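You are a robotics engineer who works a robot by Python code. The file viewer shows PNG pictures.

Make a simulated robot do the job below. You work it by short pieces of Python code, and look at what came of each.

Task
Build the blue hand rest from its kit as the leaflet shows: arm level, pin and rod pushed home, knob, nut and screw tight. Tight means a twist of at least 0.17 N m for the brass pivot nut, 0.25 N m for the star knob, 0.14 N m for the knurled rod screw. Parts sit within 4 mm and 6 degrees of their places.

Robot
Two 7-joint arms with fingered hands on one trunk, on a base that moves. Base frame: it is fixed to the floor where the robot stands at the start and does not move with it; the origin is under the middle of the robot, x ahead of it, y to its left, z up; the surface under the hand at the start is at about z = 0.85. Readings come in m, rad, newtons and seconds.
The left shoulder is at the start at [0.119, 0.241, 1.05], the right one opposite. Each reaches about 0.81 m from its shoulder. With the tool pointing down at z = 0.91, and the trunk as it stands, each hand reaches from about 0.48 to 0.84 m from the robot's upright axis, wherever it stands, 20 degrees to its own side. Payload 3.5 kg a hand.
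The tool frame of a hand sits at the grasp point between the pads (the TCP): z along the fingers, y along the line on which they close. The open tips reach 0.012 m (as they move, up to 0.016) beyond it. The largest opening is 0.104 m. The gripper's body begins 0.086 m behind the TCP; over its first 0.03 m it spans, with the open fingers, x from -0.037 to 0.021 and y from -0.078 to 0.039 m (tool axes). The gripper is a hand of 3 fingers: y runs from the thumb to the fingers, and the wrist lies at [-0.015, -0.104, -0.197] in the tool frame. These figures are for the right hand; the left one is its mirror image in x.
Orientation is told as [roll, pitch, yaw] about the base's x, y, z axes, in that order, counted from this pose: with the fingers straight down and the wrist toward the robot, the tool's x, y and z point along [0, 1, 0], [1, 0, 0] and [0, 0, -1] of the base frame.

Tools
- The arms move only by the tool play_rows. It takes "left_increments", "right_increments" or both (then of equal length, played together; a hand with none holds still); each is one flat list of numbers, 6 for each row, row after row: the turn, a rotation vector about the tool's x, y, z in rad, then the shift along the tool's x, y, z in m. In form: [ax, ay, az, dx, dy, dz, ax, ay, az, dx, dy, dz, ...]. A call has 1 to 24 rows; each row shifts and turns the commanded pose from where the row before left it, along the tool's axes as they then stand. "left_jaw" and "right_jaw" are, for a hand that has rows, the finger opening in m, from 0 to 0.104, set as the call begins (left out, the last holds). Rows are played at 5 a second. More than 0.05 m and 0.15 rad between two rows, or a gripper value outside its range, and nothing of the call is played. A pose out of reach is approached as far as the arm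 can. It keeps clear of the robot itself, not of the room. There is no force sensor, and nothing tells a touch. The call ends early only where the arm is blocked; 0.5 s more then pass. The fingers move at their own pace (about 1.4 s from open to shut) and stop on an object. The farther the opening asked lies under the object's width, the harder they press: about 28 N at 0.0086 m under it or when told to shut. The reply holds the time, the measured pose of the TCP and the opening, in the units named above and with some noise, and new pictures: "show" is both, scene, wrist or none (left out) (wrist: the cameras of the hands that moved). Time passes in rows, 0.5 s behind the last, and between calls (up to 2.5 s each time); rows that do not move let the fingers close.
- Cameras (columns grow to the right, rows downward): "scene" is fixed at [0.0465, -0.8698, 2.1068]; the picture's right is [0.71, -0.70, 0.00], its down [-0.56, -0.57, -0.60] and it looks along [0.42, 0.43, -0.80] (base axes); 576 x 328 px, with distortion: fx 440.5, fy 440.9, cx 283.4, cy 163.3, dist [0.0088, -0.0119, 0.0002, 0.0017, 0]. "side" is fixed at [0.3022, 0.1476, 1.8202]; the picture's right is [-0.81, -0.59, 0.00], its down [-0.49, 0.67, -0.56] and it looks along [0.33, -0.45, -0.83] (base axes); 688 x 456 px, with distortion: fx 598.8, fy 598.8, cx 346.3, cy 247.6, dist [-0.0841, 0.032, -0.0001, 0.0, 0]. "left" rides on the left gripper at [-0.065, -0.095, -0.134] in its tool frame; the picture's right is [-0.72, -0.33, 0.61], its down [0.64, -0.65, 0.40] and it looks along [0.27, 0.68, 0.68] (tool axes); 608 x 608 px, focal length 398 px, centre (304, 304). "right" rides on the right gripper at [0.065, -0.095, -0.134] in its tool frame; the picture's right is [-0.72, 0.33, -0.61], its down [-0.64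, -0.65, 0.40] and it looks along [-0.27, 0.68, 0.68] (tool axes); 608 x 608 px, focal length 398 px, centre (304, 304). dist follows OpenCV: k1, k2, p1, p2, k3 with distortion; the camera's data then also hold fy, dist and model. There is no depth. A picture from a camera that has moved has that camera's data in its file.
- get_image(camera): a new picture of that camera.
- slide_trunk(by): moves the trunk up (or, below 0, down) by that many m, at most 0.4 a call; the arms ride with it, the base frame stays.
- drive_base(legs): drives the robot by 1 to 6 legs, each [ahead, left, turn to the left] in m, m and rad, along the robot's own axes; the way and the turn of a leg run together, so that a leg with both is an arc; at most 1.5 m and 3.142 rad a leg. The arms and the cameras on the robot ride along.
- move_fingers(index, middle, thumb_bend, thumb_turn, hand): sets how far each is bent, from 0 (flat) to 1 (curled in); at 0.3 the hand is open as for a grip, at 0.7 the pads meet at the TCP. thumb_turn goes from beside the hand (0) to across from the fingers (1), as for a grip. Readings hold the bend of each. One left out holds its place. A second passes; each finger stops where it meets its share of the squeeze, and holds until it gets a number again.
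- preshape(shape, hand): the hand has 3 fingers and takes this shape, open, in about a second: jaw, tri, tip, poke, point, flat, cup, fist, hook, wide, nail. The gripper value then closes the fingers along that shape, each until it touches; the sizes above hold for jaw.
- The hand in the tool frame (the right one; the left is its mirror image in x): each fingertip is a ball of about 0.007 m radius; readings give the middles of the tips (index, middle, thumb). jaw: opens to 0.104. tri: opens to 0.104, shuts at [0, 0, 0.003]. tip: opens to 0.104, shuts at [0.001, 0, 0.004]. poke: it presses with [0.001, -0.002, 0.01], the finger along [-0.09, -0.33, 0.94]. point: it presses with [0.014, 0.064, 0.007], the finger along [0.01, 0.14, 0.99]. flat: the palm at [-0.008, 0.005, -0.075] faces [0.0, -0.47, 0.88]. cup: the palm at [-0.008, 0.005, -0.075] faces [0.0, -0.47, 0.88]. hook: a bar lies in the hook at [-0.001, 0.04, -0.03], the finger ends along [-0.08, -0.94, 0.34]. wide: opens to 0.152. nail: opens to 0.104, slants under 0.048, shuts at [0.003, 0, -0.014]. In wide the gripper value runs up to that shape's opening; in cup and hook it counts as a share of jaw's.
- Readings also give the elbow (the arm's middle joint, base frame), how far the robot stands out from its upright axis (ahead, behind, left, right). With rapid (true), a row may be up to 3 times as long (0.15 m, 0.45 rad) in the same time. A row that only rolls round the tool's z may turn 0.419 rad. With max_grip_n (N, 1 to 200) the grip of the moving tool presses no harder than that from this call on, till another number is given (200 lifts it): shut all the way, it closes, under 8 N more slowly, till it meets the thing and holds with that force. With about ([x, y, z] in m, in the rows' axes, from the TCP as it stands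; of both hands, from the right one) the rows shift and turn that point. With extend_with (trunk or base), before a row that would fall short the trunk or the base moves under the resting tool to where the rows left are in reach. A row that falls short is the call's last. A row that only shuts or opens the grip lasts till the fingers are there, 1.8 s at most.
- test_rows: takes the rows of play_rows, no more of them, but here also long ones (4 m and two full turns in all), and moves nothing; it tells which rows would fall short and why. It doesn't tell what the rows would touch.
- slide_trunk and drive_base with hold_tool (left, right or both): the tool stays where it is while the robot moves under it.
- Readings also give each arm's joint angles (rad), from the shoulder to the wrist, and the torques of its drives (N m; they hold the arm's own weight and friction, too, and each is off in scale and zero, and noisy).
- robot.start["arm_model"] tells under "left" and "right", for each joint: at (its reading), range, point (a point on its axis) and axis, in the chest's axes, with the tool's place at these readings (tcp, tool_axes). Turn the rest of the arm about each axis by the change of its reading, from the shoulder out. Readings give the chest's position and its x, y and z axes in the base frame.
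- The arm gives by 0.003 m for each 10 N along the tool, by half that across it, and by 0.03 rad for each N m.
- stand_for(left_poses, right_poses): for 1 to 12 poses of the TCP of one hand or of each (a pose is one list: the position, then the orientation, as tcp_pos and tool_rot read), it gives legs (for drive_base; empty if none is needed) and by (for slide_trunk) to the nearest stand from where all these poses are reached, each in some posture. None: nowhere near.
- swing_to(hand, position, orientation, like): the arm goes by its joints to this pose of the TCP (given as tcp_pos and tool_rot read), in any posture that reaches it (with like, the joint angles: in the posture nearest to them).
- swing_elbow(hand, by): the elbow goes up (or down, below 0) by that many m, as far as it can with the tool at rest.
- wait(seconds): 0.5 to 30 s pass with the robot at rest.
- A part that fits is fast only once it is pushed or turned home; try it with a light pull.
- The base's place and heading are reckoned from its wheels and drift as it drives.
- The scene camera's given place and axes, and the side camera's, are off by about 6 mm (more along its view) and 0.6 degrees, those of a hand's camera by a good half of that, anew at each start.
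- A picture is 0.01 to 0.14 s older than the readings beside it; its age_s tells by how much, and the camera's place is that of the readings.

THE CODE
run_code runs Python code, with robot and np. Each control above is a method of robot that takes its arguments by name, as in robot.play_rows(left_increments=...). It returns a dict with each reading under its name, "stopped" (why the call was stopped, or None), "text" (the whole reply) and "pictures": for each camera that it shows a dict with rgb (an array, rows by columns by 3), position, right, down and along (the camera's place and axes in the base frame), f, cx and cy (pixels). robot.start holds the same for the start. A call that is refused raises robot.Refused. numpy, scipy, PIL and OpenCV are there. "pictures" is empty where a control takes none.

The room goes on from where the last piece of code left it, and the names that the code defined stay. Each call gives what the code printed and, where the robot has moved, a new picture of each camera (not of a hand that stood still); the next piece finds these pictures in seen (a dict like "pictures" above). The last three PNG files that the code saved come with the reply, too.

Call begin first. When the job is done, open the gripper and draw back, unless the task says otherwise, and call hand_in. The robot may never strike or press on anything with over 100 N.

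Request:
begin()

```text
The code runs in /workdir/runs/start0.
clock: 0.0
left_tcp_pos: [0.4496, -0.0293, 1.2599]
left_tool_rot: [0.002, -0.001, 0.001]
left_width: 0.1037
left_shape: jaw
left_bend: [0.3, 0.3, 0.3, 0.97]
left_fingertips: [[-0.0063, 0.0575, 0.003], [0.0112, 0.0587, 0.0048], [0.0003, -0.0588, 0.0021]]
left_joint angles: [2.698, -0.042, -1.169, 1.052, 1.555, -2.011, 1.131]
left_joint torques: [8.64, 3.44, 3.2, -2.1, -0.46, 0.3, -0.07]
left_elbow: [0.3125, 0.2008, 1.2824]
right_tcp_pos: [0.3592, -0.4498, 1.0798]
right_tool_rot: [-0.003, -0.002, 0.003]
right_width: 0.1036
right_shape: jaw
right_bend: [0.3, 0.3, 0.3, 0.97]
right_fingertips: [[0.0059, 0.0588, 0.0029], [-0.0117, 0.0592, 0.0041], [0.0005, -0.0587, 0.0019]]
right_joint angles: [0.278, 1.445, 1.08, 2.068, 1.689, -1.993, 0.424]
right_joint torques: [3.4, 10.67, 3.99, -0.99, -0.25, 0.51, 0.07]
right_elbow: [0.1337, -0.5418, 1.0379]
trunk travel left (down, up): [-0.15, 0.604]
robot x, y, heading: [0.0, 0.003, -0.003]
stands out: [0.526, 0.24, 0.3, 0.605]
chest position: [0.1001, 0.0004, 1.0564]
chest axes: [[0.9606, 0.0, -0.2779], [0.0, 1.0, 0.0], [0.2779, 0.0, 0.9606]]
at 0 s; pictures: scene, right, left, side
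```

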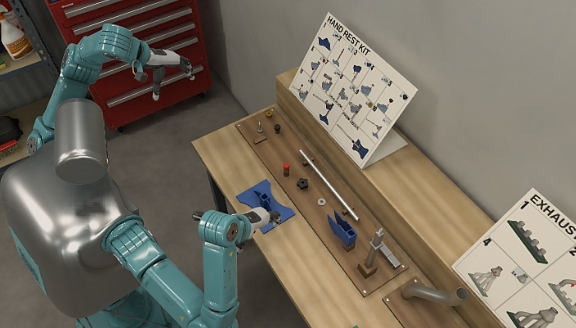

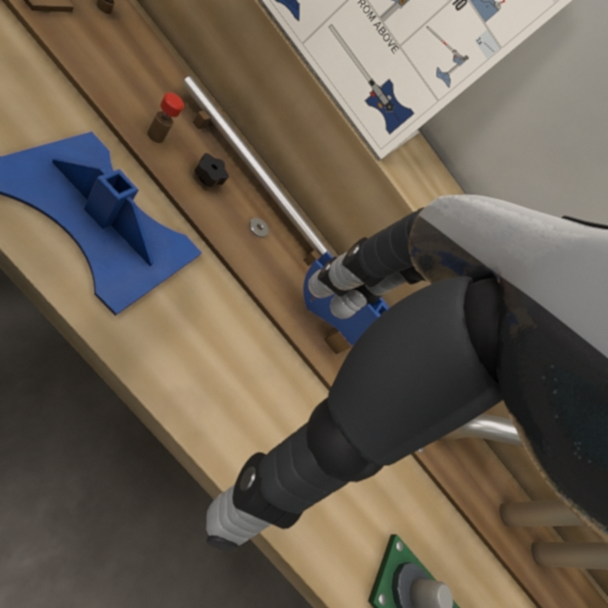

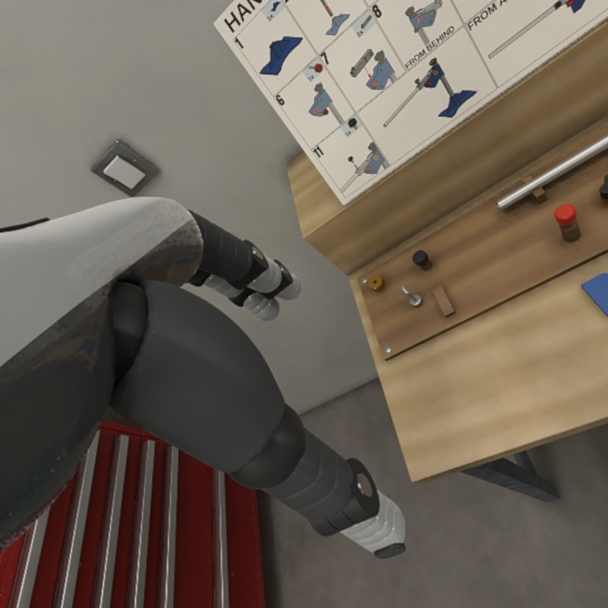

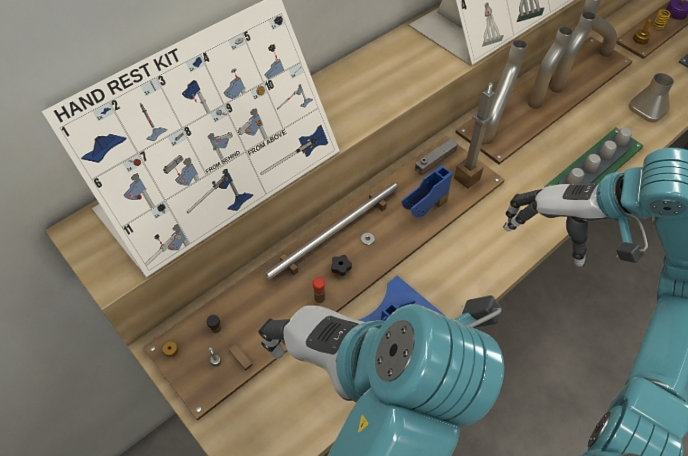

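```python
import os, json
print(os.getcwd(), os.listdir('.'))
s=robot.start
for k,v in s.items():
    if k=='pictures':
        for c,p in v.items():
            print(c,{kk:(vv if kk!='rgb' else vv.shape) for kk,vv in p.items()})
    elif k!='text':
        print(k,v)
print([m for m in dir(robot) if not m.startswith('_')])
import time
```

```text
/workdir/runs/start0 ['now.json', '.link', '.new', '.mark', '.shown', 'printed.txt', 'pics']
stopped None
clock 0.0
left_tcp_pos [0.4496, -0.0293, 1.2599]
left_tool_rot [0.002, -0.001, 0.001]
left_width 0.1037
left_shape jaw
left_bend [0.3, 0.3, 0.3, 0.97]
left_fingertips [[-0.0063, 0.0575, 0.003], [0.0112, 0.0587, 0.0048], [0.0003, -0.0588, 0.0021]]
left_joint angles [2.698, -0.042, -1.169, 1.052, 1.555, -2.011, 1.131]
left_joint torques [8.64, 3.44, 3.2, -2.1, -0.46, 0.3, -0.07]
left_elbow [0.3125, 0.2008, 1.2824]
right_tcp_pos [0.3592, -0.4498, 1.0798]
right_tool_rot [-0.003, -0.002, 0.003]
right_width 0.1036
right_shape jaw
right_bend [0.3, 0.3, 0.3, 0.97]
right_fingertips [[0.0059, 0.0588, 0.0029], [-0.0117, 0.0592, 0.0041], [0.0005, -0.0587, 0.0019]]
right_joint angles [0.278, 1.445, 1.08, 2.068, 1.689, -1.993, 0.424]
right_joint torques [3.4, 10.67, 3.99, -0.99, -0.25, 0.51, 0.07]
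right_elbow [0.1337, -0.5418, 1.0379]
trunk travel left (down, up) [-0.15, 0.604]
robot x, y, heading [0.0, 0.003, -0.003]
stands out [0.526, 0.24, 0.3, 0.605]
chest position [0.1001, 0.0004, 1.0564]
chest axes [[0.9606, 0.0, -0.2779], [0.0, 1.0, 0.0], [0.2779, 0.0, 0.9606]]
scene {'position': array([ 0.0465, -0.8698,  2.1068]), 'right': array([ 0.7119, -0.7023,  0.    ]), 'down': array([-0.5624, -0.57  , -0.599 ]), 'along': array([ 0.4207,  0.4264, -0.8007]), 'f': 440.5, 'cx': 283.4, 'cy': 163.3, 'fy': 440.9, 'dist': array([ 0.0088, -0.0119,  0.0002,  0.0017,  0.    ]), 'model': 'radial', 'age_s': 0.05, 'rgb': (328, 576, 3)}
right {'position': array([ 0.2649, -0.386 ,  1.2141]), 'right': array([ 0.327 , -0.7173,  0.6153]), 'down': array([-0.651 , -0.6429, -0.4035]), 'along': array([ 0.685 , -0.2686, -0.6772]), 'f': 398.2, 'cx': 304.0, 'cy': 304.0, 'age_s': 0.041, 'rgb': (608, 608, 3)}
left {'position': array([ 0.3545, -0.0944,  1.3945]), 'right': array([-0.3264, -0.7189, -0.6137]), 'down': array([-0.6533,  0.6408, -0.4032]), 'along': array([ 0.6832,  0.2693, -0.6788]), 'f': 398.2, 'cx': 304.0, 'cy': 304.0, 'age_s': 0.044, 'rgb': (608, 608, 3)}
side {'position': array([0.3022, 0.1476, 1.8202]), 'right': array([-0.8086, -0.5884,  0.    ]), 'down': array([-0.4873,  0.6696, -0.5605]), 'along': array([ 0.3298, -0.4532, -0.8281]), 'f': 598.8, 'cx': 346.3, 'cy': 247.6, 'fy': 598.8, 'dist': array([-0.0841,  0.032 , -0.0001,  0.    ,  0.    ]), 'model': 'radial', 'age_s': 0.03, 'rgb': (456, 688, 3)}
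arm_model {'left': {'at': [2.69828, -0.04154, -1.16867, 1.05174, 1.55509, -2.0101, 1.13062], 'range': [[-1.15192, 2.96706], [-0.40143, 2.56563], [-2.56563, 2.56563], [0.03491, 2.51327], [-2.86234, 2.86234], [-2.00713, 2.00713], [-3.00197, 3.00197]], 'point': [[0.02, 0.1735, 0.0], [0.02, 0.2405, 0.0], [0.0588, 0.2368, 0.0817], [0.1387, 0.2016, 0.276], [0.145, 0.1407, 0.3469], [0.1244, -0.0143, 0.4536], [0.1684, -0.0143, 0.4206]], 'axis': [[0.0, -1.0, 0.0], [-0.9033, 0.0, 0.429], [-0.4286, 0.0415, -0.9025], [0.8243, -0.391, -0.4095], [0.1084, 0.8189, -0.5636], [-0.5426, -0.4263, -0.7238], [-0.8, -0.0004, 0.6]], 'slides': [False, False, False, False, False, False, False], 'tcp': [0.2796, -0.0293, 0.2931], 'tool_axes': [[-0.0005, 1.0, 0.0001], [0.9606, 0.0004, 0.2778], [0.2778, 0.0002, -0.9606]]}, 'right': {'at': [0.27821, 1.44443, 1.08053, 2.06891, 1.69035, -1.99404, 0.42359], 'range': [[-1.15192, 2.96706], [-0.40143, 2.56563], [-2.56563, 2.56563], [0.03491, 2.51327], [-2.86234, 2.86234], [-2.00713, 2.00713], [-3.00197, 3.00197]], 'point': [[0.02, -0.1735, 0.0], [0.02, -0.2405, 0.0], [0.0231, -0.3303, -0.011], [0.0366, -0.5429, -0.0087], [0.0555, -0.536, 0.0827], [0.0877, -0.4647, 0.2551], [0.1317, -0.4647, 0.2221]], 'axis': [[0.0, -1.0, 0.0], [-0.9616, 0.0, -0.2746], [0.0346, -0.992, -0.1213], [-0.9765, -0.0594, 0.207], [0.1701, 0.3763, 0.9108], [0.2474, -0.9109, 0.3301], [0.7999, -0.0003, -0.6002]], 'slides': [False, False, False, False, False, False, False], 'tcp': [0.2428, -0.4497, 0.0946], 'tool_axes': [[-0.0007, 1.0, -0.0014], [0.9607, 0.0011, 0.2776], [0.2776, -0.0012, -0.9607]]}}
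['Refused', 'start']
at 0 s; pictures: none, as the robot has not moved
```

```python
helpers = r'''
import numpy as np, cv2, pickle
from PIL import Image, ImageDraw
from scipy.spatial.transform import Rotation as Rot
np.set_printoptions(precision=4, suppress=True, linewidth=160)
R0=np.array([[0,1,0],[1,0,0],[0,0,-1.]]).T
def rpy2R(r): return Rot.from_euler('xyz',r).as_matrix()@R0
def R2rpy(R): return Rot.from_matrix(R@R0.T).as_euler('xyz')
def Rz(a): return Rot.from_euler('z',a).as_matrix()
def Rx(a): return Rot.from_euler('x',a).as_matrix()
def Ry(a): return Rot.from_euler('y',a).as_matrix()
def Rax(ax,a):
    ax=np.array(ax,float); return Rot.from_rotvec(ax/np.linalg.norm(ax)*a).as_matrix()
def unit(v):
    v=np.array(v,float); return v/np.linalg.norm(v)
def camK(p):
    K=np.array([[p['f'],0,p['cx']],[0,p.get('fy',p['f']),p['cy']],[0,0,1.]])
    d=np.array(p.get('dist',np.zeros(5)),float)
    return K,d
def camR(p):
    M=np.array([p['right'],p['down'],p['along']],float)
    U,_,Vt=np.linalg.svd(M); return U@Vt
def proj(p,X):
    X=np.atleast_2d(np.array(X,float)); K,d=camK(p)
    Xc=(X-np.array(p['position']))@camR(p).T
    uv,_=cv2.projectPoints(Xc,np.zeros(3),np.zeros(3),K,d)
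    uv=uv.reshape(-1,2)
    return uv[0] if len(uv)==1 else uv
def ray(p,uv):
    K,d=camK(p)
    n=cv2.undistortPoints(np.array([[uv]],float),K,d).ravel()
    return np.array(p['position'],float), unit(camR(p).T@np.array([n[0],n[1],1.]))
def onz(p,uv,z):
    o,d=ray(p,uv); return o+d*(z-o[2])/d[2]
def onplane(p,uv,P,n):
    o,d=ray(p,uv); n=np.array(n,float); return o+d*((np.array(P)-o)@n)/(d@n)
def tri(obs):
    A=np.zeros((3,3));b=np.zeros(3);rs=[]
    for p,uv in obs:
        o,d=ray(p,uv);M=np.eye(3)-np.outer(d,d);A+=M;b+=M@o;rs.append((o,M))
    X=np.linalg.solve(A,b)
    return X,np.array([np.linalg.norm(M@(X-o)) for o,M in rs])
def crop(p,box,scale,name,grid=0,marks=None,gamma=1.0):
    rgb=p['rgb'] if isinstance(p,dict) else p
    x0,y0,x1,y1=[int(v) for v in box]
    im=Image.fromarray(np.asarray(rgb,np.uint8)).crop((x0,y0,x1,y1)).resize((int((x1-x0)*scale),int((y1-y0)*scale)),Image.BICUBIC)
    if gamma!=1.0:
        im=Image.fromarray((255*(np.asarray(im)/255.)**gamma).astype(np.uint8))
    d=ImageDraw.Draw(im)
    if grid:
        for x in range((x0//grid+1)*grid,x1,grid):
            X=(x-x0+.5)*scale; d.line([(X,0),(X,8)],fill=(255,255,0)); d.text((X+2,8),str(x),fill=(255,255,0))
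            for y in range((y0//grid+1)*grid,y1,grid):
                Y=(y-y0+.5)*scale; d.ellipse([X-1,Y-1,X+1,Y+1],fill=(0,255,255))
        for y in range((y0//grid+1)*grid,y1,grid):
            Y=(y-y0+.5)*scale; d.line([(0,Y),(8,Y)],fill=(255,255,0)); d.text((10,Y-5),str(y),fill=(255,255,0))
    if marks is not None:
        for m in np.atleast_2d(marks):
            X=(m[0]-x0+.5)*scale;Y=(m[1]-y0+.5)*scale
            d.line([(X-4,Y),(X+4,Y)],fill=(0,255,0));d.line([(X,Y-4),(X,Y+4)],fill=(0,255,0))
    if name: im.save(name)
    return im
'''
open('helpers.py','w').write(helpers); exec(helpers)
P0=robot.start['pictures']
crop(P0['side'],(30,0,360,290),3.5,'a.png')
crop(P0['side'],(130,60,530,430),3,'b.png',grid=50)
crop(P0['scene'],(180,0,480,320),3.5,'c.png',grid=50)
print(os.listdir('pics'))
```

```text
['001_scene.png', '001_right.png', '000_scene.png', '000_left.json', '001_right.json', '000_left.png', '000_scene.json', '001_side.png', '001_side.json', '000_right.png', '001_left.png', '001_left.json', '000_side.json', '001_scene.json', '000_right.json', '000_side.png']
at 0 s; pictures: a.png, b.png, c.png
```

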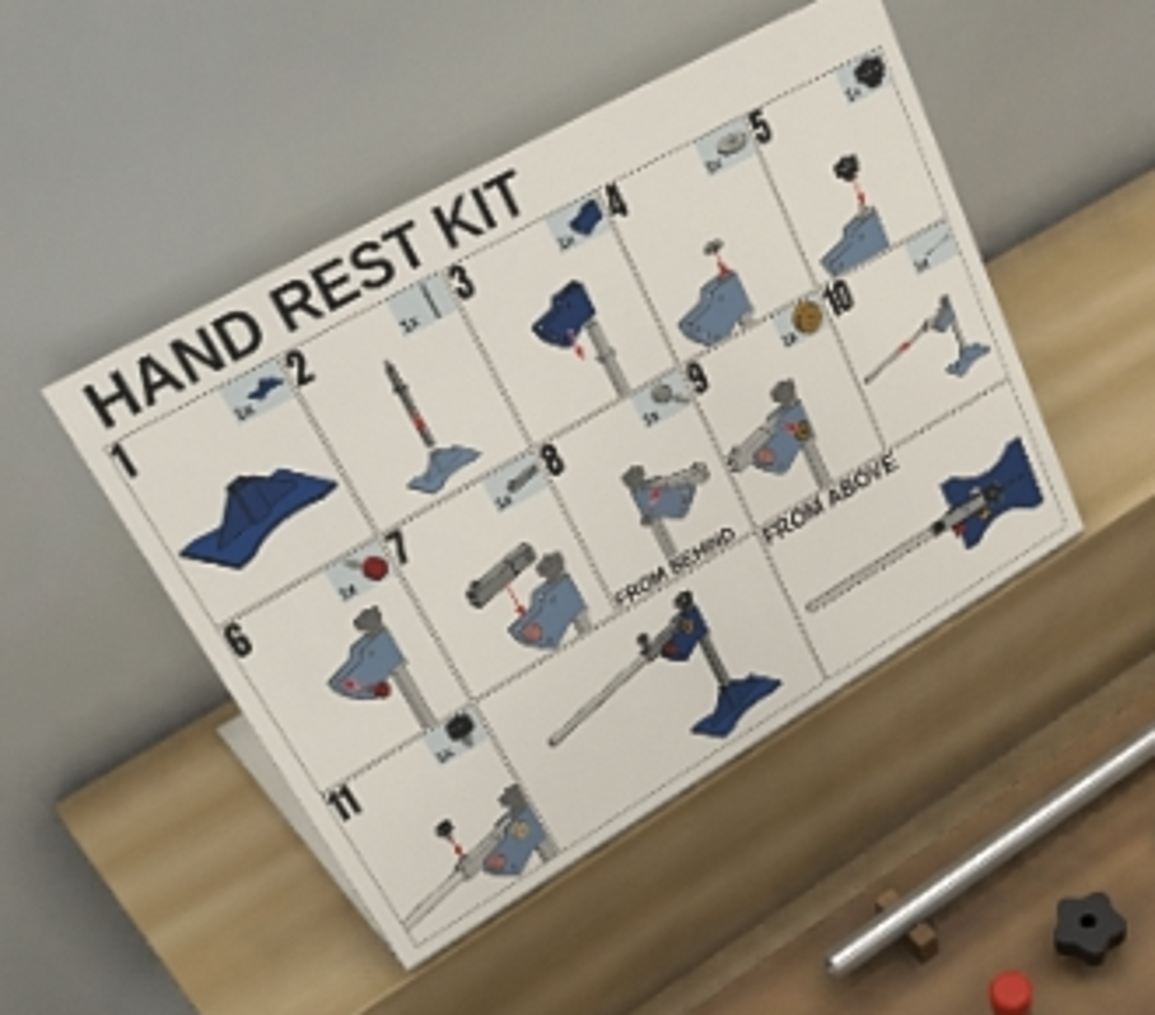

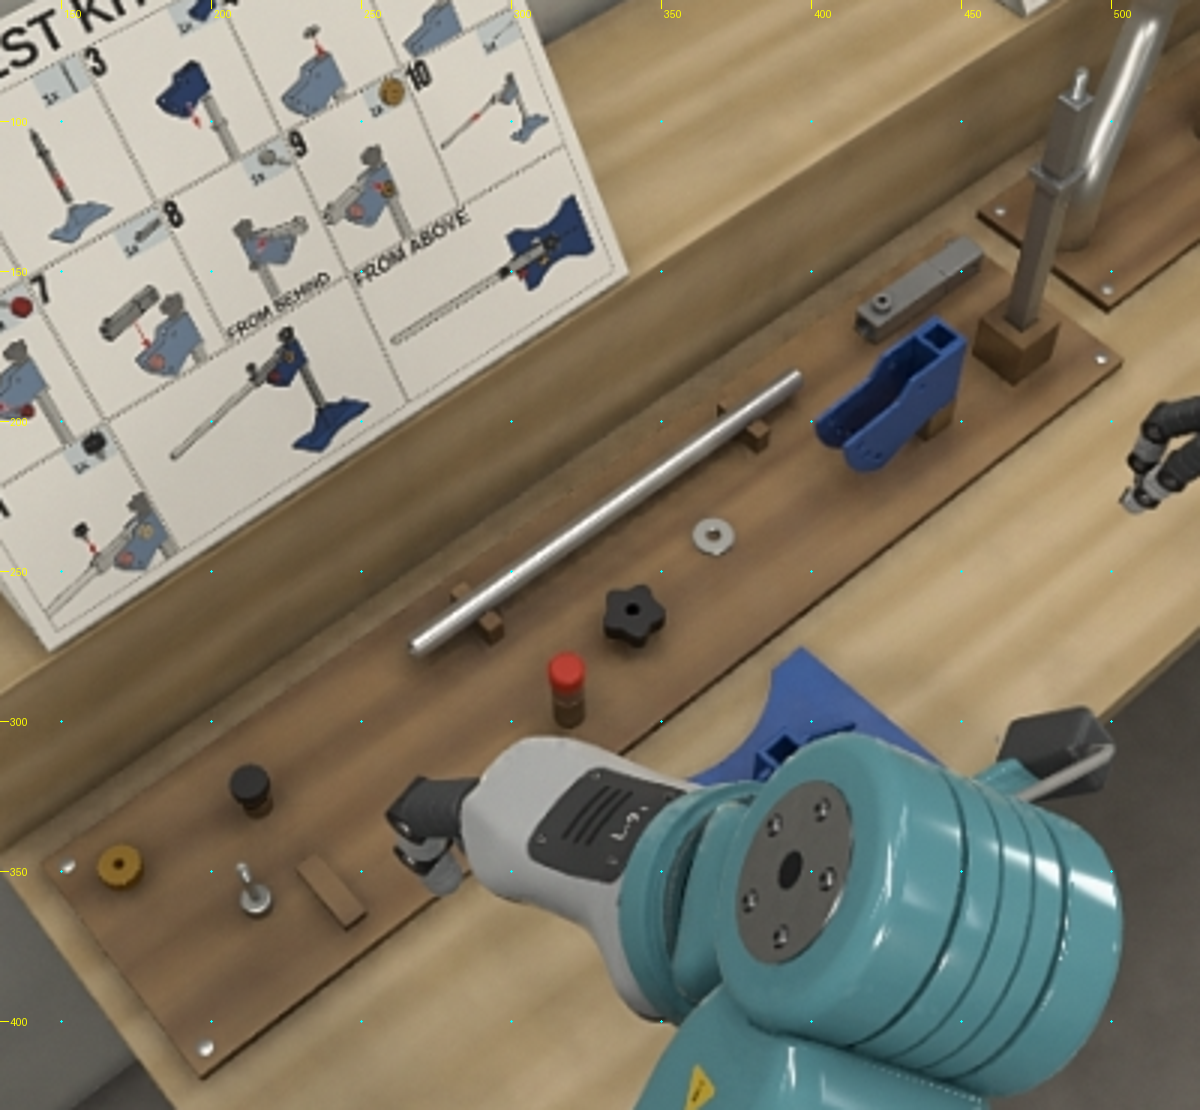

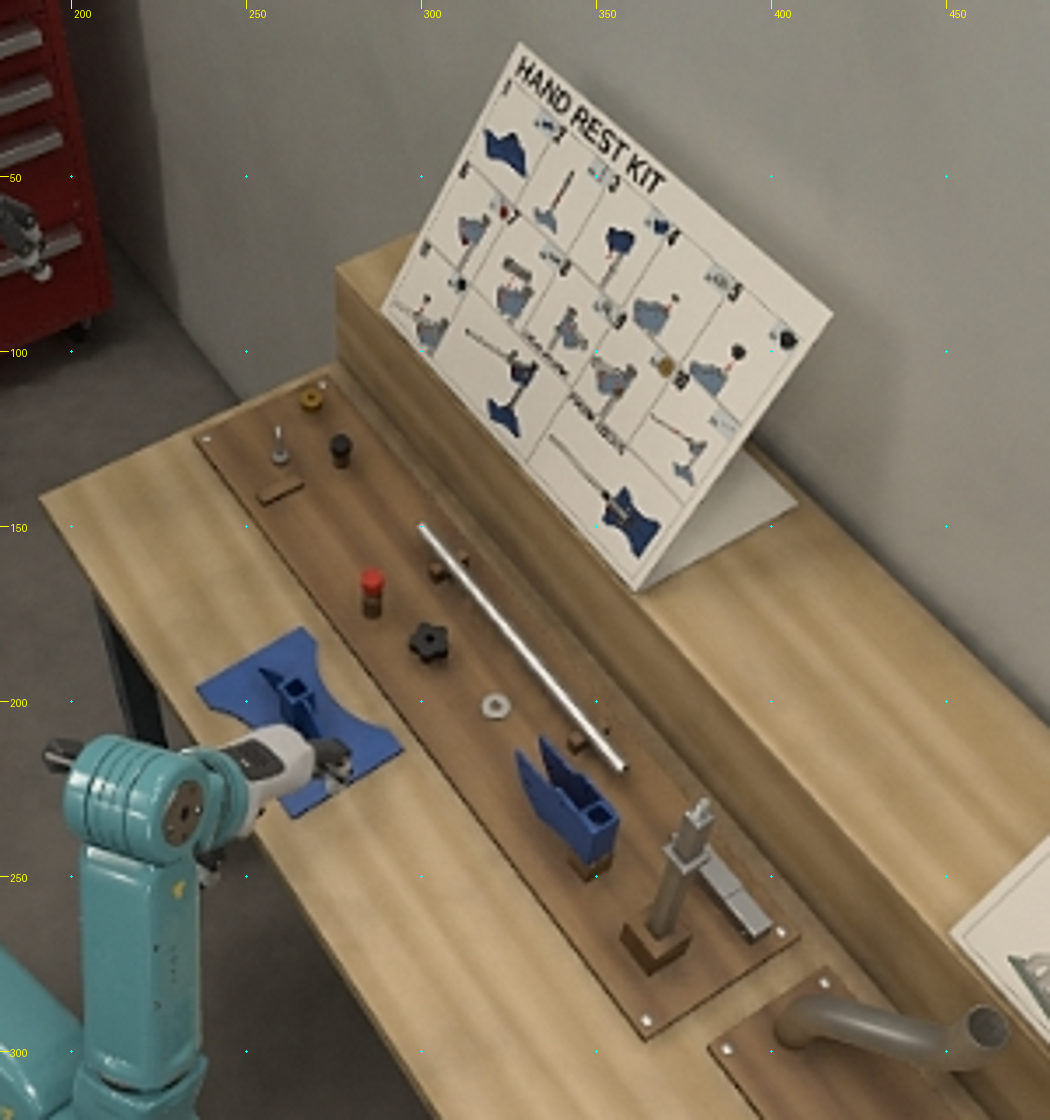

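```python
def sd(x,y): return (130+x/3-.5,60+y/3-.5)
def sc(x,y): return (180+x/3.5-.5,y/3.5-.5)
pts={'nut':(sd(119,863),sc(311,398)),'screw':(sd(250,780),sc(341,443)),'bolt_top':(sd(242,866),sc(279,429)),'bolt_head':(sd(255,897),sc(280,455)),
'pin':(sd(567,668),sc(372,578)),'knob':(sd(633,609),sc(430,639)),'washer':(sd(713,535),sc(496,705)),'rodL':(sd(412,650),sc(421,526)),'rodR':(sd(799,376),sc(626,768)),
'posttop':(sd(1082,72),sc(706,801)),'brk_sock':(sd(938,333),sc(596,815)),'base_sock':(sd(778,750),sc(296,687)),'base_c':(sd(802,647),sc(403,749)),
'board1':(sd(68,866),sc(323,384)),'board2':(sd(206,1048),sc(207,439)),'board3':(sd(1101,359),sc(646,1020)),
'leafBL':(sd(50,650),sc(381,310)),'leafBR':(sd(629,272),sc(636,591)),'leafTL':((30+42/3.5,388/3.5),sc(519,42)),'armboss':(sd(882,300),sc(700,860))}
for k,(a,b) in pts.items():
    X,e=tri([(P0['side'],a),(P0['scene'],b)]);print(k,X,e)
```

```text
nut [ 0.8004 -0.0192  0.8949] [0.0063 0.0063]
screw [ 0.7686 -0.0981  0.9108] [0.0066 0.0066]
bolt_top [ 0.726  -0.0518  0.9297] [0.0059 0.0059]
bolt_head [ 0.7257 -0.0511  0.8895] [0.0057 0.0057]
pin [ 0.6589 -0.2541  0.9316] [0.006 0.006]
knob [ 0.665  -0.3261  0.8982] [0.006 0.006]
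washer [ 0.665  -0.4121  0.8784] [0.0064 0.0064]
rodL [ 0.7568 -0.2248  0.897 ] [0.0068 0.0068]
rodR [ 0.6886 -0.5444  0.8947] [0.0081 0.0081]
posttop [ 0.5862 -0.6636  1.1255] [0.0065 0.0065]
brk_sock [ 0.6045 -0.5737  0.963 ] [0.004 0.004]
base_sock [ 0.5315 -0.2863  0.9195] [0.0038 0.0038]
base_c [ 0.5744 -0.3802  0.8689] [0.0057 0.0057]
board1 [ 0.8322 -0.003   0.8798] [0.0074 0.0074]
board2 [0.692  0.0277 0.8783] [0.0058 0.0058]
board3 [ 0.5339 -0.6998  0.8696] [0.0054 0.0054]
leafBL [ 0.8589 -0.0643  1.012 ] [0.0078 0.0078]
leafBR [ 0.7722 -0.468   1.0081] [0.0072 0.0072]
leafTL [ 1.0027 -0.0961  1.2663] [0.0084 0.0084]
armboss [ 0.6782 -0.6443  0.8814] [0.0016 0.0016]
at 0 s; pictures: none, as the robot has not moved
```

```python
h2 = r'''
ST={'last':robot.start}
CMD={}
LOG=[]
def meas(h,r=None):
    r=r or ST['last']; return np.array(r[h+'_tcp_pos'],float), rpy2R(r[h+'_tool_rot'])
def upd(r):
    if 'left_tcp_pos' in r: ST['last']=r
    if r.get('stopped'): print('STOPPED:',r['stopped'])
    return r
def sync(h): CMD[h]=meas(h)
def rows_between(p0,Ra,p1,Rb,step=0.03,astep=0.12,n=None):
    rv=Rot.from_matrix(Ra.T@Rb).as_rotvec()
    if n is None: n=max(1,int(np.ceil(max(np.linalg.norm(p1-p0)/step,np.linalg.norm(rv)/astep)-1e-9)))
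    out=[];R=Ra
    for i in range(n):
        out.append(np.r_[rv/n,R.T@((p1-p0)/n)])
        R=R@Rot.from_rotvec(rv/n).as_matrix()
    return out
def path_rows(h,way,step=0.03,astep=0.12):
    p,R=CMD[h];rows=[]
    for q,Q in way:
        q=p if q is None else np.array(q,float); Q=R if Q is None else Q
        rows+=rows_between(p,R,q,Q,step,astep);p,R=q,Q
    return rows,(p,R)
def err(h):
    p,R=meas(h);pc,Rc=CMD[h]
    return p-pc, Rot.from_matrix(R@Rc.T).as_rotvec()
def stat(h):
    r=ST['last'];e,a=err(h)
    print(h,'t',r['clock'],'p',np.array(r[h+'_tcp_pos']),'rpy',np.array(r[h+'_tool_rot']),'w',r[h+'_width'],'err mm',(e*1000).round(1),'mrad',(a*1000).round(0),'q',r[h+'_joint angles'])
def test(h,way):
    p,R=CMD[h];rows=[]
    for q,Q in way:
        q=p if q is None else np.array(q,float); Q=R if Q is None else Q
        rows+=rows_between(p,R,q,Q,n=1);p,R=q,Q
    r=robot.test_rows(**{h+'_increments':[float(x) for x in np.ravel(rows)]})
    return r['text']
def go(h,way,step=0.03,astep=0.12,jaw=None,show=None,quiet=False,**kw):
    rows,end=path_rows(h,way,step,astep)
    for i in range(0,len(rows),24):
        a={h+'_increments':[float(x) for x in np.ravel(rows[i:i+24])]}
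        if jaw is not None and i==0: a[h+'_jaw']=float(jaw)
        if show and i+24>=len(rows): a['show']=show
        a.update(kw)
        r=upd(robot.play_rows(**a))
        if r.get('stopped'):
            CMD[h]=end; stat(h); sync(h); return r
    CMD[h]=end
    if not quiet: stat(h)
    return r
CAM={'right':(np.array([0.065,-0.095,-0.134]),None),'left':(np.array([-0.065,-0.095,-0.134]),None)}
for _h in CAM:
    _p,_R=meas(_h,robot.start);_c=robot.start['pictures'][_h]
    CAM[_h]=(_R.T@(np.array(_c['position'])-_p),_R.T@camR(_c).T)
PICS={}
def snap(cam,name=None):
    r=robot.get_image(camera=cam);p=dict(r['pictures'][cam])
    if 'left_tcp_pos' in r: ST['last']=r
    p['cam']=cam
    if cam in('left','right'): p['tool']=meas(cam)
    if name: PICS[name]=p
    return p
'''
open('h2.py','w').write(h2); exec(h2)
sync('left');sync('right')
print(CAM)
r=robot.get_image(camera='left');print(r.keys());print(r['text'])
print(onz(P0['scene'],sc(40,496),0.865), onz(P0['scene'],sc(437,1118),0.865))
```

```text
{'right': (array([ 0.0637, -0.0938, -0.1347]), array([[-0.7201, -0.6398, -0.2686],
       [ 0.3261, -0.6538,  0.6828],
       [-0.6125,  0.4041,  0.6794]])), 'left': (array([-0.0647, -0.095 , -0.1348]), array([[-0.7198,  0.6407,  0.2673],
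       [-0.3277, -0.653 ,  0.6827],
       [ 0.6119,  0.4039,  0.68  ]]))}
dict_keys(['stopped', 'text', 'taken', 'pictures'])
taken
[0.5288 0.101  0.865 ] [ 0.3608 -0.6339  0.865 ]
at 0 s; pictures: none, as the robot has not moved
```

```python
def vcam(h,p,R):
    c,M=CAM[h];W=R@M
    return {'position':p+R@c,'right':W[:,0],'down':W[:,1],'along':W[:,2],'f':398.2,'cx':304.,'cy':304.}
LBL=np.array([0.8589,-0.0643,1.012]);LBR=np.array([0.7722,-0.468,1.0081]);LTL=np.array([1.0027,-0.0961,1.2663]);LTR=LTL+LBR-LBL
R=Rz(-0.35)@Ry(-0.1)@R0
C=np.array([0.62,-0.16,1.27]);p=C-R@CAM['left'][0]
print(p,proj(vcam('left',p,R),[LBL,LBR,LTL,LTR]))
print(test('left',[(p,R)]))
```

```text
[ 0.7437 -0.1362  1.1453] [[ 293.7433  434.9384]
 [ 689.6626   48.011 ]
 [  11.1664  197.8274]
 [ 398.1049 -317.2127]]
left hand would fall short: row 1 (row 1: joint 2 at its end (1 is at the shoulder); short by 0.158 m and 0.175 rad; no clear posture reaches the last pose from here; it does with the base 0.2 m ahead and 0.0 to the left; with extend_with the robot looks for a place from which the rows are in reach)
left fingertips at the last pose, as now bent (base frame): [[0.796, -0.162, 1.148], [0.803, -0.147, 1.147], [0.689, -0.117, 1.137]]
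at 0 s; pictures: scene, side
```

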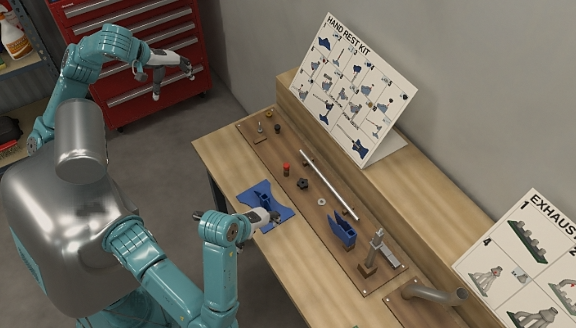

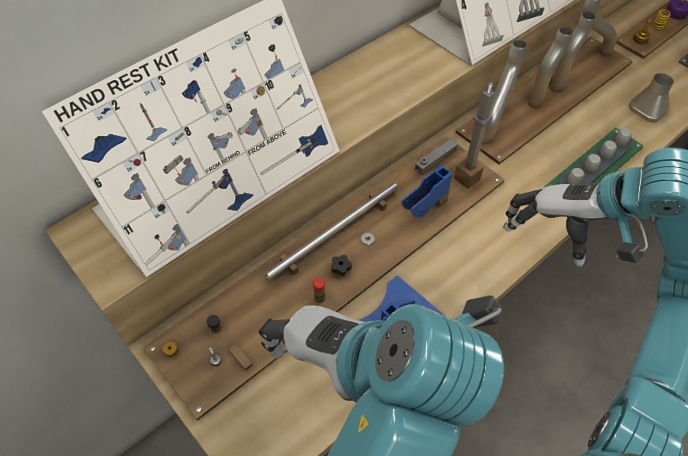

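```python
h3 = r'''
from scipy.optimize import least_squares
AM=robot.start['arm_model']
def _rod(a,t):
    K=np.array([[0,-a[2],a[1]],[a[2],0,-a[0]],[-a[1],a[0],0]]);return np.eye(3)+np.sin(t)*K+(1-np.cos(t))*K@K
_AM={h:dict(at=np.array(m['at']),rng=np.array(m['range']),pt=np.array(m['point']),ax=np.array([unit(a) for a in m['axis']]),tcp=np.array(m['tcp']),R=np.array(m['tool_axes']).T) for h,m in AM.items()}
def chest(r=None):
    r=r or ST['last'];return np.array(r['chest position']),np.array(r['chest axes']).T
def fk(h,q,ch=None,full=False):
    m=_AM[h];c,C=ch or chest();R=C.copy();t=c.copy();pts=[];axs=[]
    for i in range(7):
        pts.append(R@m['pt'][i]+t);axs.append(R@m['ax'][i])
        Ri=_rod(m['ax'][i],q[i]-m['at'][i]);t=t+R@(m['pt'][i]-Ri@m['pt'][i]);R=R@Ri
    p=R@m['tcp']+t;Rt=R@m['R']
    return (p,Rt,np.array(pts),np.array(axs)) if full else (p,Rt)
def ik(h,p,R,q0=None,ch=None,marg=0.0,it=60,center=0.0):
    m=_AM[h];lo=m['rng'][:,0]+marg;hi=m['rng'][:,1]-marg;mid=(lo+hi)/2
    q=np.clip(np.array(ST['last'][h+'_joint angles'] if q0 is None else q0,float),lo,hi)
    for k in range(it):
        pp,RR,pts,axs=fk(h,q,ch,True)
        e=np.r_[p-pp,0.3*Rot.from_matrix(R@RR.T).as_rotvec()]
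        if np.linalg.norm(e)<1e-4 and (center==0 or k>25): break
        J=np.vstack([np.cross(axs,pp-pts).T,0.3*axs.T]);free=np.ones(7,bool)
        for _ in range(3):
            Jf=J*free;Ji=Jf.T@np.linalg.inv(Jf@Jf.T+1e-4*np.eye(6));dq=Ji@e
            if center and k<25:
                g=-((q-mid)/((hi-lo)/2))**5*center; dq=dq+(np.eye(7)-Ji@Jf)@(g*free)
            bad=((q<=lo+1e-9)&(dq<0))|((q>=hi-1e-9)&(dq>0))
            if not (bad&free).any(): break
            free&=~bad
        s=np.abs(dq).max()
        if s>0.3: dq*=0.3/s
        q=np.clip(q+dq,lo,hi)
    pp,RR=fk(h,q,ch)
    return q,np.linalg.norm(np.r_[p-pp,0.3*Rot.from_matrix(R@RR.T).as_rotvec()])
def margin(h,q):
    m=_AM[h];return min((q-m['rng'][:,0]).min(),(m['rng'][:,1]-q).min())
SEEDS=[[0.8,0.5,0,1.2,0,0,0],[0.3,1.2,1.0,1.8,1.5,-1.5,0.4],[1.2,0.8,0.5,1.2,1.5,-1.0,0],[1.0,0.8,0.5,1.2,-1.5,1.0,0],[2.2,0.3,-1,1.0,1.5,-1.5,1.0]]
def ikbest(h,p,R,ch=None,seeds=None):
    best=None
    for s in (seeds or [ST['last'][h+'_joint angles']]+SEEDS):
        q,e=ik(h,p,R,s,ch,center=0.4)
        sc_=margin(h,q) if e<1e-3 else -e
        if best is None or sc_>best[0]: best=(sc_,q)
    return best
def chest_at(x,y,th,dz=0,ch=None):
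    c=np.array([0.1001,0,1.0564+dz]);C=Ry(0.2816)
    return Rz(th)@c+np.array([x,y,0]),Rz(th)@C
'''
open('h3.py','w').write(h3); exec(h3)
for h in('left','right'): print(fk(h,ST['last'][h+'_joint angles'],full=True))
TH=-0.213
N_=np.array([np.cos(TH),np.sin(TH),0]);T_=np.array([-np.sin(TH),np.cos(TH),0]);Z_=np.array([0,0,1.])
def B(n,t,z): return N_*n+T_*t+Z_*z
def toB(p): return np.array([p@N_,p@T_,p[2]])
for k,(a,b) in pts.items():
    X,e=tri([(P0['side'],a),(P0['scene'],b)]);print(k,toB(X))
```

```text
(array([ 0.4501, -0.0289,  1.2599]), array([[-0.0011,  1.    , -0.0006],
       [ 1.    ,  0.001 ,  0.0014],
       [ 0.0014, -0.0006, -1.    ]]), array([[ 0.1193,  0.1739,  1.0508],
       [ 0.1193,  0.2409,  1.0508],
       [ 0.1793,  0.2372,  1.1185],
       [ 0.3101,  0.2019,  1.2829],
       [ 0.3358,  0.1409,  1.3492],
       [ 0.3457, -0.0142,  1.4573],
       [ 0.3788, -0.0141,  1.4134]]), array([[ 0.    , -1.    ,  0.    ],
       [-0.7483,  0.    ,  0.6633],
       [-0.6627,  0.042 , -0.7477],
       [ 0.6778, -0.3907, -0.6228],
       [-0.0524,  0.8193, -0.5709],
       [-0.7225, -0.4258, -0.5447],
       [-0.6014, -0.0017,  0.799 ]]))
(array([ 0.36  , -0.4495,  1.08  ]), array([[ 0.0005,  1.    ,  0.0003],
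       [ 1.    , -0.0004, -0.0009],
       [-0.0009,  0.0003, -1.    ]]), array([[ 0.1193, -0.1731,  1.0508],
       [ 0.1193, -0.2401,  1.0508],
       [ 0.1192, -0.3299,  1.0395],
       [ 0.1329, -0.5425,  1.038 ],
       [ 0.1765, -0.5356,  1.1205],
       [ 0.2555, -0.4644,  1.2772],
       [ 0.2886, -0.4644,  1.2333]]), array([[ 0.    , -1.    ,  0.    ],
       [-1.    ,  0.    ,  0.0037],
       [-0.0005, -0.9921, -0.1256],
       [-0.8802, -0.0592,  0.4709],
       [ 0.4173,  0.3759,  0.8274],
       [ 0.3281, -0.9113,  0.2486],
       [ 0.6021, -0.001 , -0.7984]]))
nut [0.7864 0.1505 0.8949]
screw [0.7719 0.0666 0.9108]
bolt_top [0.7205 0.1029 0.9297]
bolt_head [0.7201 0.1035 0.8895]
pin [ 0.6977 -0.1091  0.9316]
knob [ 0.7189 -0.1782  0.8982]
washer [ 0.737  -0.2622  0.8784]
rodL [ 0.7872 -0.0597  0.897 ]
rodR [ 0.7881 -0.3866  0.8947]
posttop [ 0.7133 -0.5247  1.1255]
brk_sock [ 0.7121 -0.4329  0.963 ]
base_sock [ 0.58   -0.1674  0.9195]
base_c [ 0.6417 -0.2502  0.8689]
board1 [0.814  0.173  0.8798]
board2 [0.6705 0.1734 0.8783]
board3 [ 0.6698 -0.5711  0.8696]
leafBL [0.8531 0.1188 1.012 ]
leafBR [ 0.8537 -0.2942  1.0081]
leafTL [1.0004 0.1181 1.2663]
armboss [ 0.799  -0.4864  0.8814]
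at 0 s; pictures: none, as the robot has not moved
```

```python
r=upd(robot.slide_trunk(by=0.12));print(r['text'])
r=upd(robot.slide_trunk(by=0.12));print(r['text'])
```

```text
clock: 2.1
left_tcp_pos: [0.4502, -0.0288, 1.3803]
left_tool_rot: [0.002, 0.004, 0.001]
left_width: 0.1037
left_shape: jaw
left_bend: [0.3, 0.3, 0.3, 0.97]
left_fingertips: [[-0.0063, 0.0575, 0.003], [0.0112, 0.0587, 0.0048], [0.0003, -0.0588, 0.0021]]
left_joint angles: [2.489, -0.119, -1.082, 0.869, 1.347, -2.011, 0.967]
left_joint torques: [10.12, 3.02, 3.1, -1.23, -0.42, 0.37, -0.14]
left_elbow: [0.2823, 0.1803, 1.3895]
right_tcp_pos: [0.3609, -0.4494, 1.1985]
right_tool_rot: [-0.003, 0.0, 0.003]
right_width: 0.1036
right_shape: jaw
right_bend: [0.3, 0.3, 0.3, 0.97]
right_fingertips: [[0.0059, 0.0588, 0.0029], [-0.0117, 0.0592, 0.0041], [0.0005, -0.0587, 0.0019]]
right_joint angles: [0.496, 1.513, 0.588, 1.99, 1.635, -1.854, 0.4]
right_joint torques: [5.34, 10.69, 5.35, -1.18, -0.18, 0.49, 0.11]
right_elbow: [0.0977, -0.5427, 1.1787]
trunk travel left (down, up): [-0.27, 0.484]
robot x, y, heading: [0.0001, 0.003, -0.003]
stands out: [0.527, 0.24, 0.299, 0.604]
chest position: [0.0558, 0.0005, 1.175]
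chest axes: [[0.9881, 0.0001, -0.154], [-0.0001, 1.0, -0.0001], [0.154, 0.0001, 0.9881]]
clock: 4.2
left_tcp_pos: [0.4509, -0.0287, 1.4995]
left_tool_rot: [0.001, 0.009, 0.001]
left_width: 0.1037
left_shape: jaw
left_bend: [0.3, 0.3, 0.3, 0.97]
left_fingertips: [[-0.0063, 0.0575, 0.003], [0.0112, 0.0587, 0.0048], [0.0003, -0.0588, 0.0021]]
left_joint angles: [2.344, -0.209, -0.927, 0.691, 1.098, -2.011, 0.813]
left_joint torques: [10.1, 3.86, 2.85, 0.38, -0.3, 0.34, -0.05]
left_elbow: [0.2534, 0.1541, 1.4937]
right_tcp_pos: [0.36, -0.4502, 1.3203]
right_tool_rot: [-0.003, -0.002, 0.003]
right_width: 0.1036
right_shape: jaw
right_bend: [0.3, 0.3, 0.3, 0.97]
right_fingertips: [[0.0059, 0.0588, 0.0029], [-0.0117, 0.0592, 0.0041], [0.0005, -0.0587, 0.0019]]
right_joint angles: [0.559, 1.674, 0.248, 1.922, 1.696, -1.621, 0.372]
right_joint torques: [4.07, 9.7, 5.95, -1.71, -0.07, 0.49, -0.01]
right_elbow: [0.053, -0.5375, 1.3409]
trunk travel left (down, up): [-0.39, 0.364]
robot x, y, heading: [0.0001, 0.003, -0.003]
stands out: [0.527, 0.24, 0.303, 0.604]
chest position: [0.0256, 0.0004, 1.2943]
chest axes: [[0.9977, 0.0, -0.0678], [0.0, 1.0, 0.0002], [0.0678, -0.0002, 0.9977]]
at 4 s; pictures: scene, right, left, side
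```

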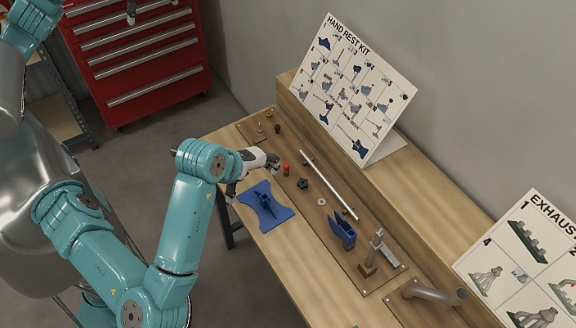

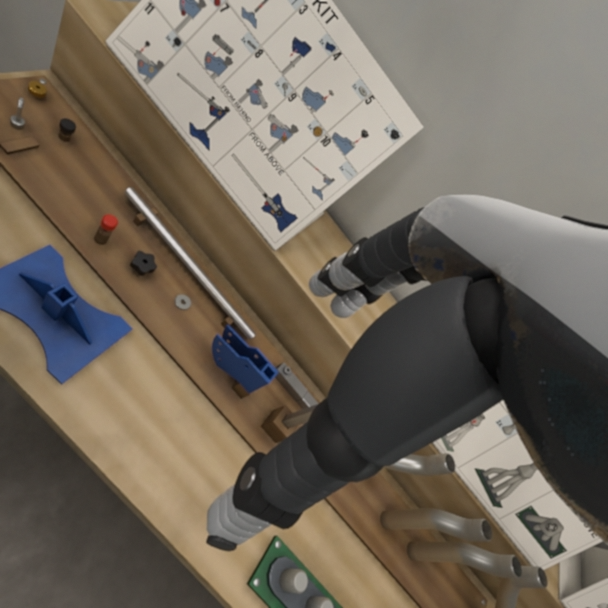

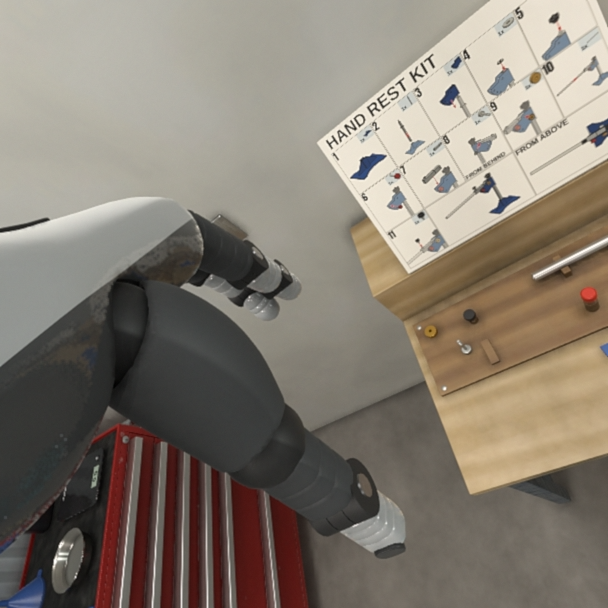

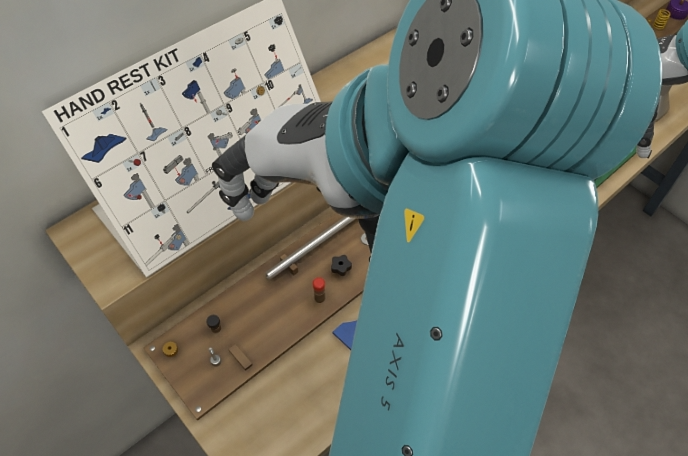

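```python
CH={1.056:(0.1001,0.2816),1.175:(0.0558,0.1546),1.294:(0.0256,0.0679),1.41:(0.01,0.02)}
def chs(n,t,z,th=TH):
    x,pt=CH[z];return B(n,t,0)+Rz(th)@np.array([x,0,z]),Rz(th)@Ry(pt)
RD=Rz(TH)@R0
tests=[('left',B(0.786,0.15,0.89),RD),('left',B(0.70,-0.11,0.93),RD),('right',B(0.737,-0.26,0.885),RD),('right',B(0.713,-0.525,1.1),RD),('right',B(0.8,-0.5,0.89),RD),('right',B(0.58,-0.167,1.16),RD),('left',B(0.58,-0.1,1.16),RD),('right',B(0.58,-0.167,1.25),RD)]
for n in(0.1,0.18):
  for z in CH:
    ch=chs(n,-0.17,z);print(n,z,np.array([ikbest(h,p,R,ch)[0] for h,p,R in tests]).round(2))
```

```text
0.1 1.056 [0.78 0.54 0.61 0.41 0.79 0.26 0.25 0.15]
0.1 1.175 [1.03 0.66 0.77 0.65 0.96 0.46 0.45 0.37]
0.1 1.294 [ 0.3   0.65  0.57  0.87 -0.02  0.54  0.54  0.51]
0.1 1.41 [-0.06  0.41 -0.03  1.1  -0.07  0.55  0.56  0.56]
0.18 1.056 [0.66 0.45 0.51 0.47 0.74 0.2  0.18 0.08]
0.18 1.175 [0.91 0.54 0.64 0.59 0.99 0.42 0.36 0.32]
0.18 1.294 [1.15 0.69 0.78 0.71 1.07 0.44 0.26 0.49]
0.18 1.41 [ 0.4   0.65  0.56  0.85 -0.01  0.45  0.3   0.47]
at 4 s; pictures: none, as the robot has not moved
```

```python
r=upd(robot.drive_base(legs=[[0,0,TH+0.003],[0.15,-0.173,0]]));print(r['text'])
sync('left');sync('right')
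```

```text
clock: 7.3
left_tcp_pos: [0.5425, -0.3246, 1.4995]
left_tool_rot: [0.002, 0.001, -0.212]
left_width: 0.1037
left_shape: jaw
left_bend: [0.3, 0.3, 0.3, 0.97]
left_fingertips: [[-0.0063, 0.0575, 0.003], [0.0112, 0.0587, 0.0048], [0.0003, -0.0588, 0.0021]]
left_joint angles: [2.344, -0.206, -0.927, 0.7, 1.096, -2.011, 0.819]
left_joint torques: [10.23, 3.73, 2.48, 0.35, -0.38, 0.42, -0.04]
left_elbow: [0.3905, -0.107, 1.4949]
right_tcp_pos: [0.3661, -0.7164, 1.3194]
right_tool_rot: [-0.002, -0.001, -0.213]
right_width: 0.1036
right_shape: jaw
right_bend: [0.3, 0.3, 0.3, 0.97]
right_fingertips: [[0.0059, 0.0588, 0.0029], [-0.0117, 0.0592, 0.0041], [0.0005, -0.0587, 0.0019]]
right_joint angles: [0.559, 1.674, 0.248, 1.92, 1.698, -1.621, 0.372]
right_joint torques: [4.37, 9.32, 5.58, -1.1, -0.21, 0.54, 0.05]
right_elbow: [0.0427, -0.7386, 1.3417]
trunk travel left (down, up): [-0.389, 0.365]
robot x, y, heading: [0.1097, -0.2031, -0.214]
stands out: [0.526, 0.24, 0.303, 0.603]
chest position: [0.1325, -0.2055, 1.2946]
chest axes: [[0.975, -0.2118, -0.0673], [0.2123, 0.9772, -0.0001], [0.0658, -0.0142, 0.9977]]
at 7 s; pictures: scene, right, left, side
```

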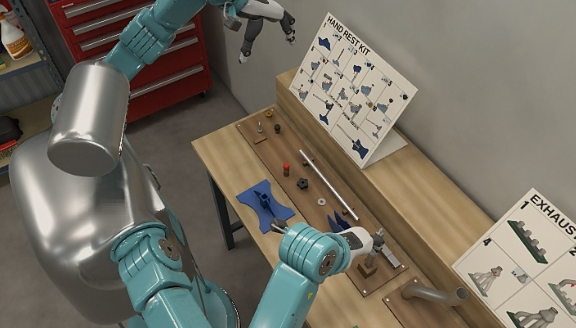

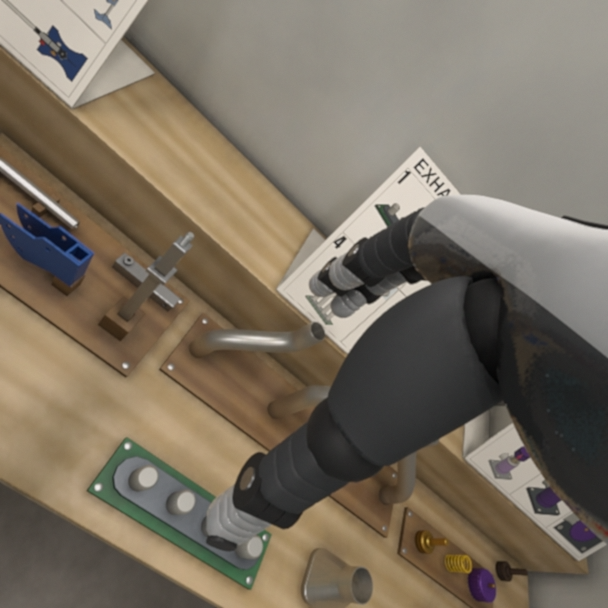

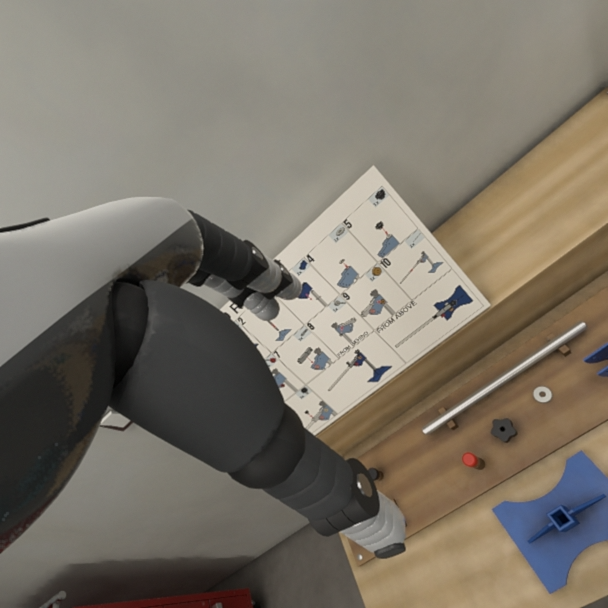

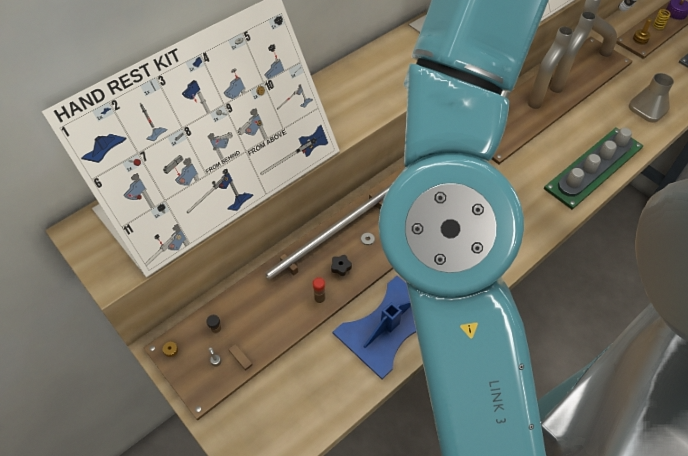

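```python
h4=r'''
def lookpose(h,X,R,d,uv):
    c,M=CAM[h];v=unit(R@M@np.array([(uv[0]-304)/398.2,(uv[1]-304)/398.2,1]))
    return np.array(X)-d*v-R@c
def BR(yaw=0,pitch=0,roll=0): return Rz(TH+yaw)@Ry(pitch)@Rx(roll)@R0
'''
open('h4.py','w').write(h4);exec(h4)
def leaf(u,v): return LBL+(LBR-LBL)*u+(LTL-LBL)*v
R=BR(0,-0.26);p=lookpose('left',leaf(0.25,0.5),R,0.33,(430,190));print(toB(p))
print(test('left',[(p+[0,0,0.1],R),(p,R)]))
print(ikbest('left',p,R))
```

```text
[0.7695 0.1236 1.1949]
every row is in reach
left fingertips at the last pose, as now bent (base frame): [[0.833, -0.06, 1.207], [0.838, -0.044, 1.206], [0.724, -0.031, 1.178]]
(np.float64(0.8603562431087302), array([ 1.5618,  0.9298, -1.2487,  1.6529,  0.9445, -1.1441,  0.7668]))
at 7 s; pictures: scene, side
```

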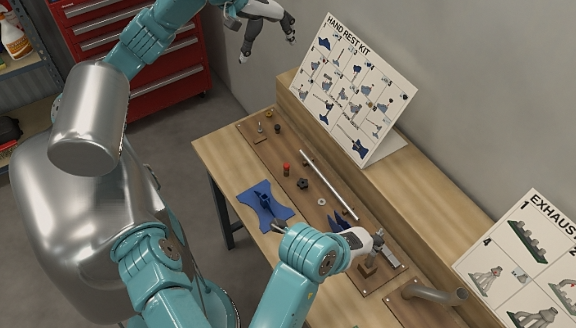

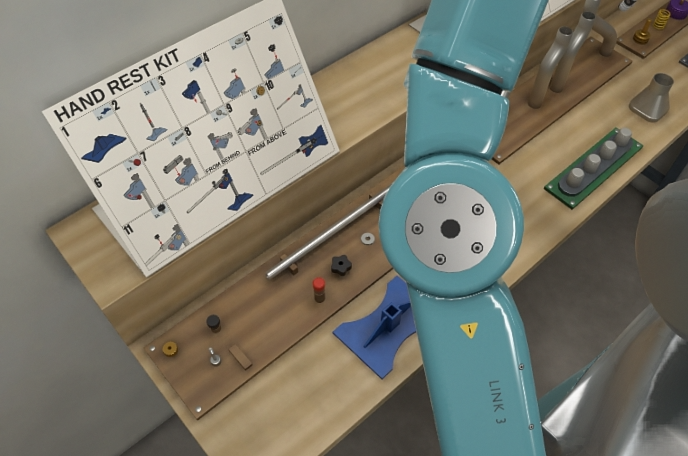

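```python
upd(robot.preshape(shape='fist',hand='left'))
go('left',[(p+[-0.03,0,0.1],R),(p,R)],step=0.04)
a=snap('left','leaf1')
def rect(p,u0,u1,v0,v1,S=3000):
    W=int((u1-u0)*0.413*S);H=int((v1-v0)*0.293*S)
    src=proj(p,[leaf(u0,v1),leaf(u1,v1),leaf(u1,v0),leaf(u0,v0)]).astype(np.float32)
    Hm=cv2.getPerspectiveTransform(np.float32([[0,0],[W,0],[W,H],[0,H]]),src)
    return cv2.warpPerspective(np.asarray(p['rgb'],np.uint8),Hm,(W,H),flags=cv2.INTER_CUBIC|cv2.WARP_INVERSE_MAP)
Image.fromarray(rect(a,-0.05,0.75,-0.05,1.0,3800)).save('a.png')
```

```text
left t 12.2 p [ 0.7787 -0.0423  1.1939] rpy [ 0.002 -0.258 -0.215] w 0.096 err mm [ 0.4 -0.4 -1. ] mrad [ 2.  2. -1.] q [1.635, 0.939, -1.37, 1.649, 0.97, -1.093, 0.803]
at 12 s; pictures: scene, left, side, a.png
```

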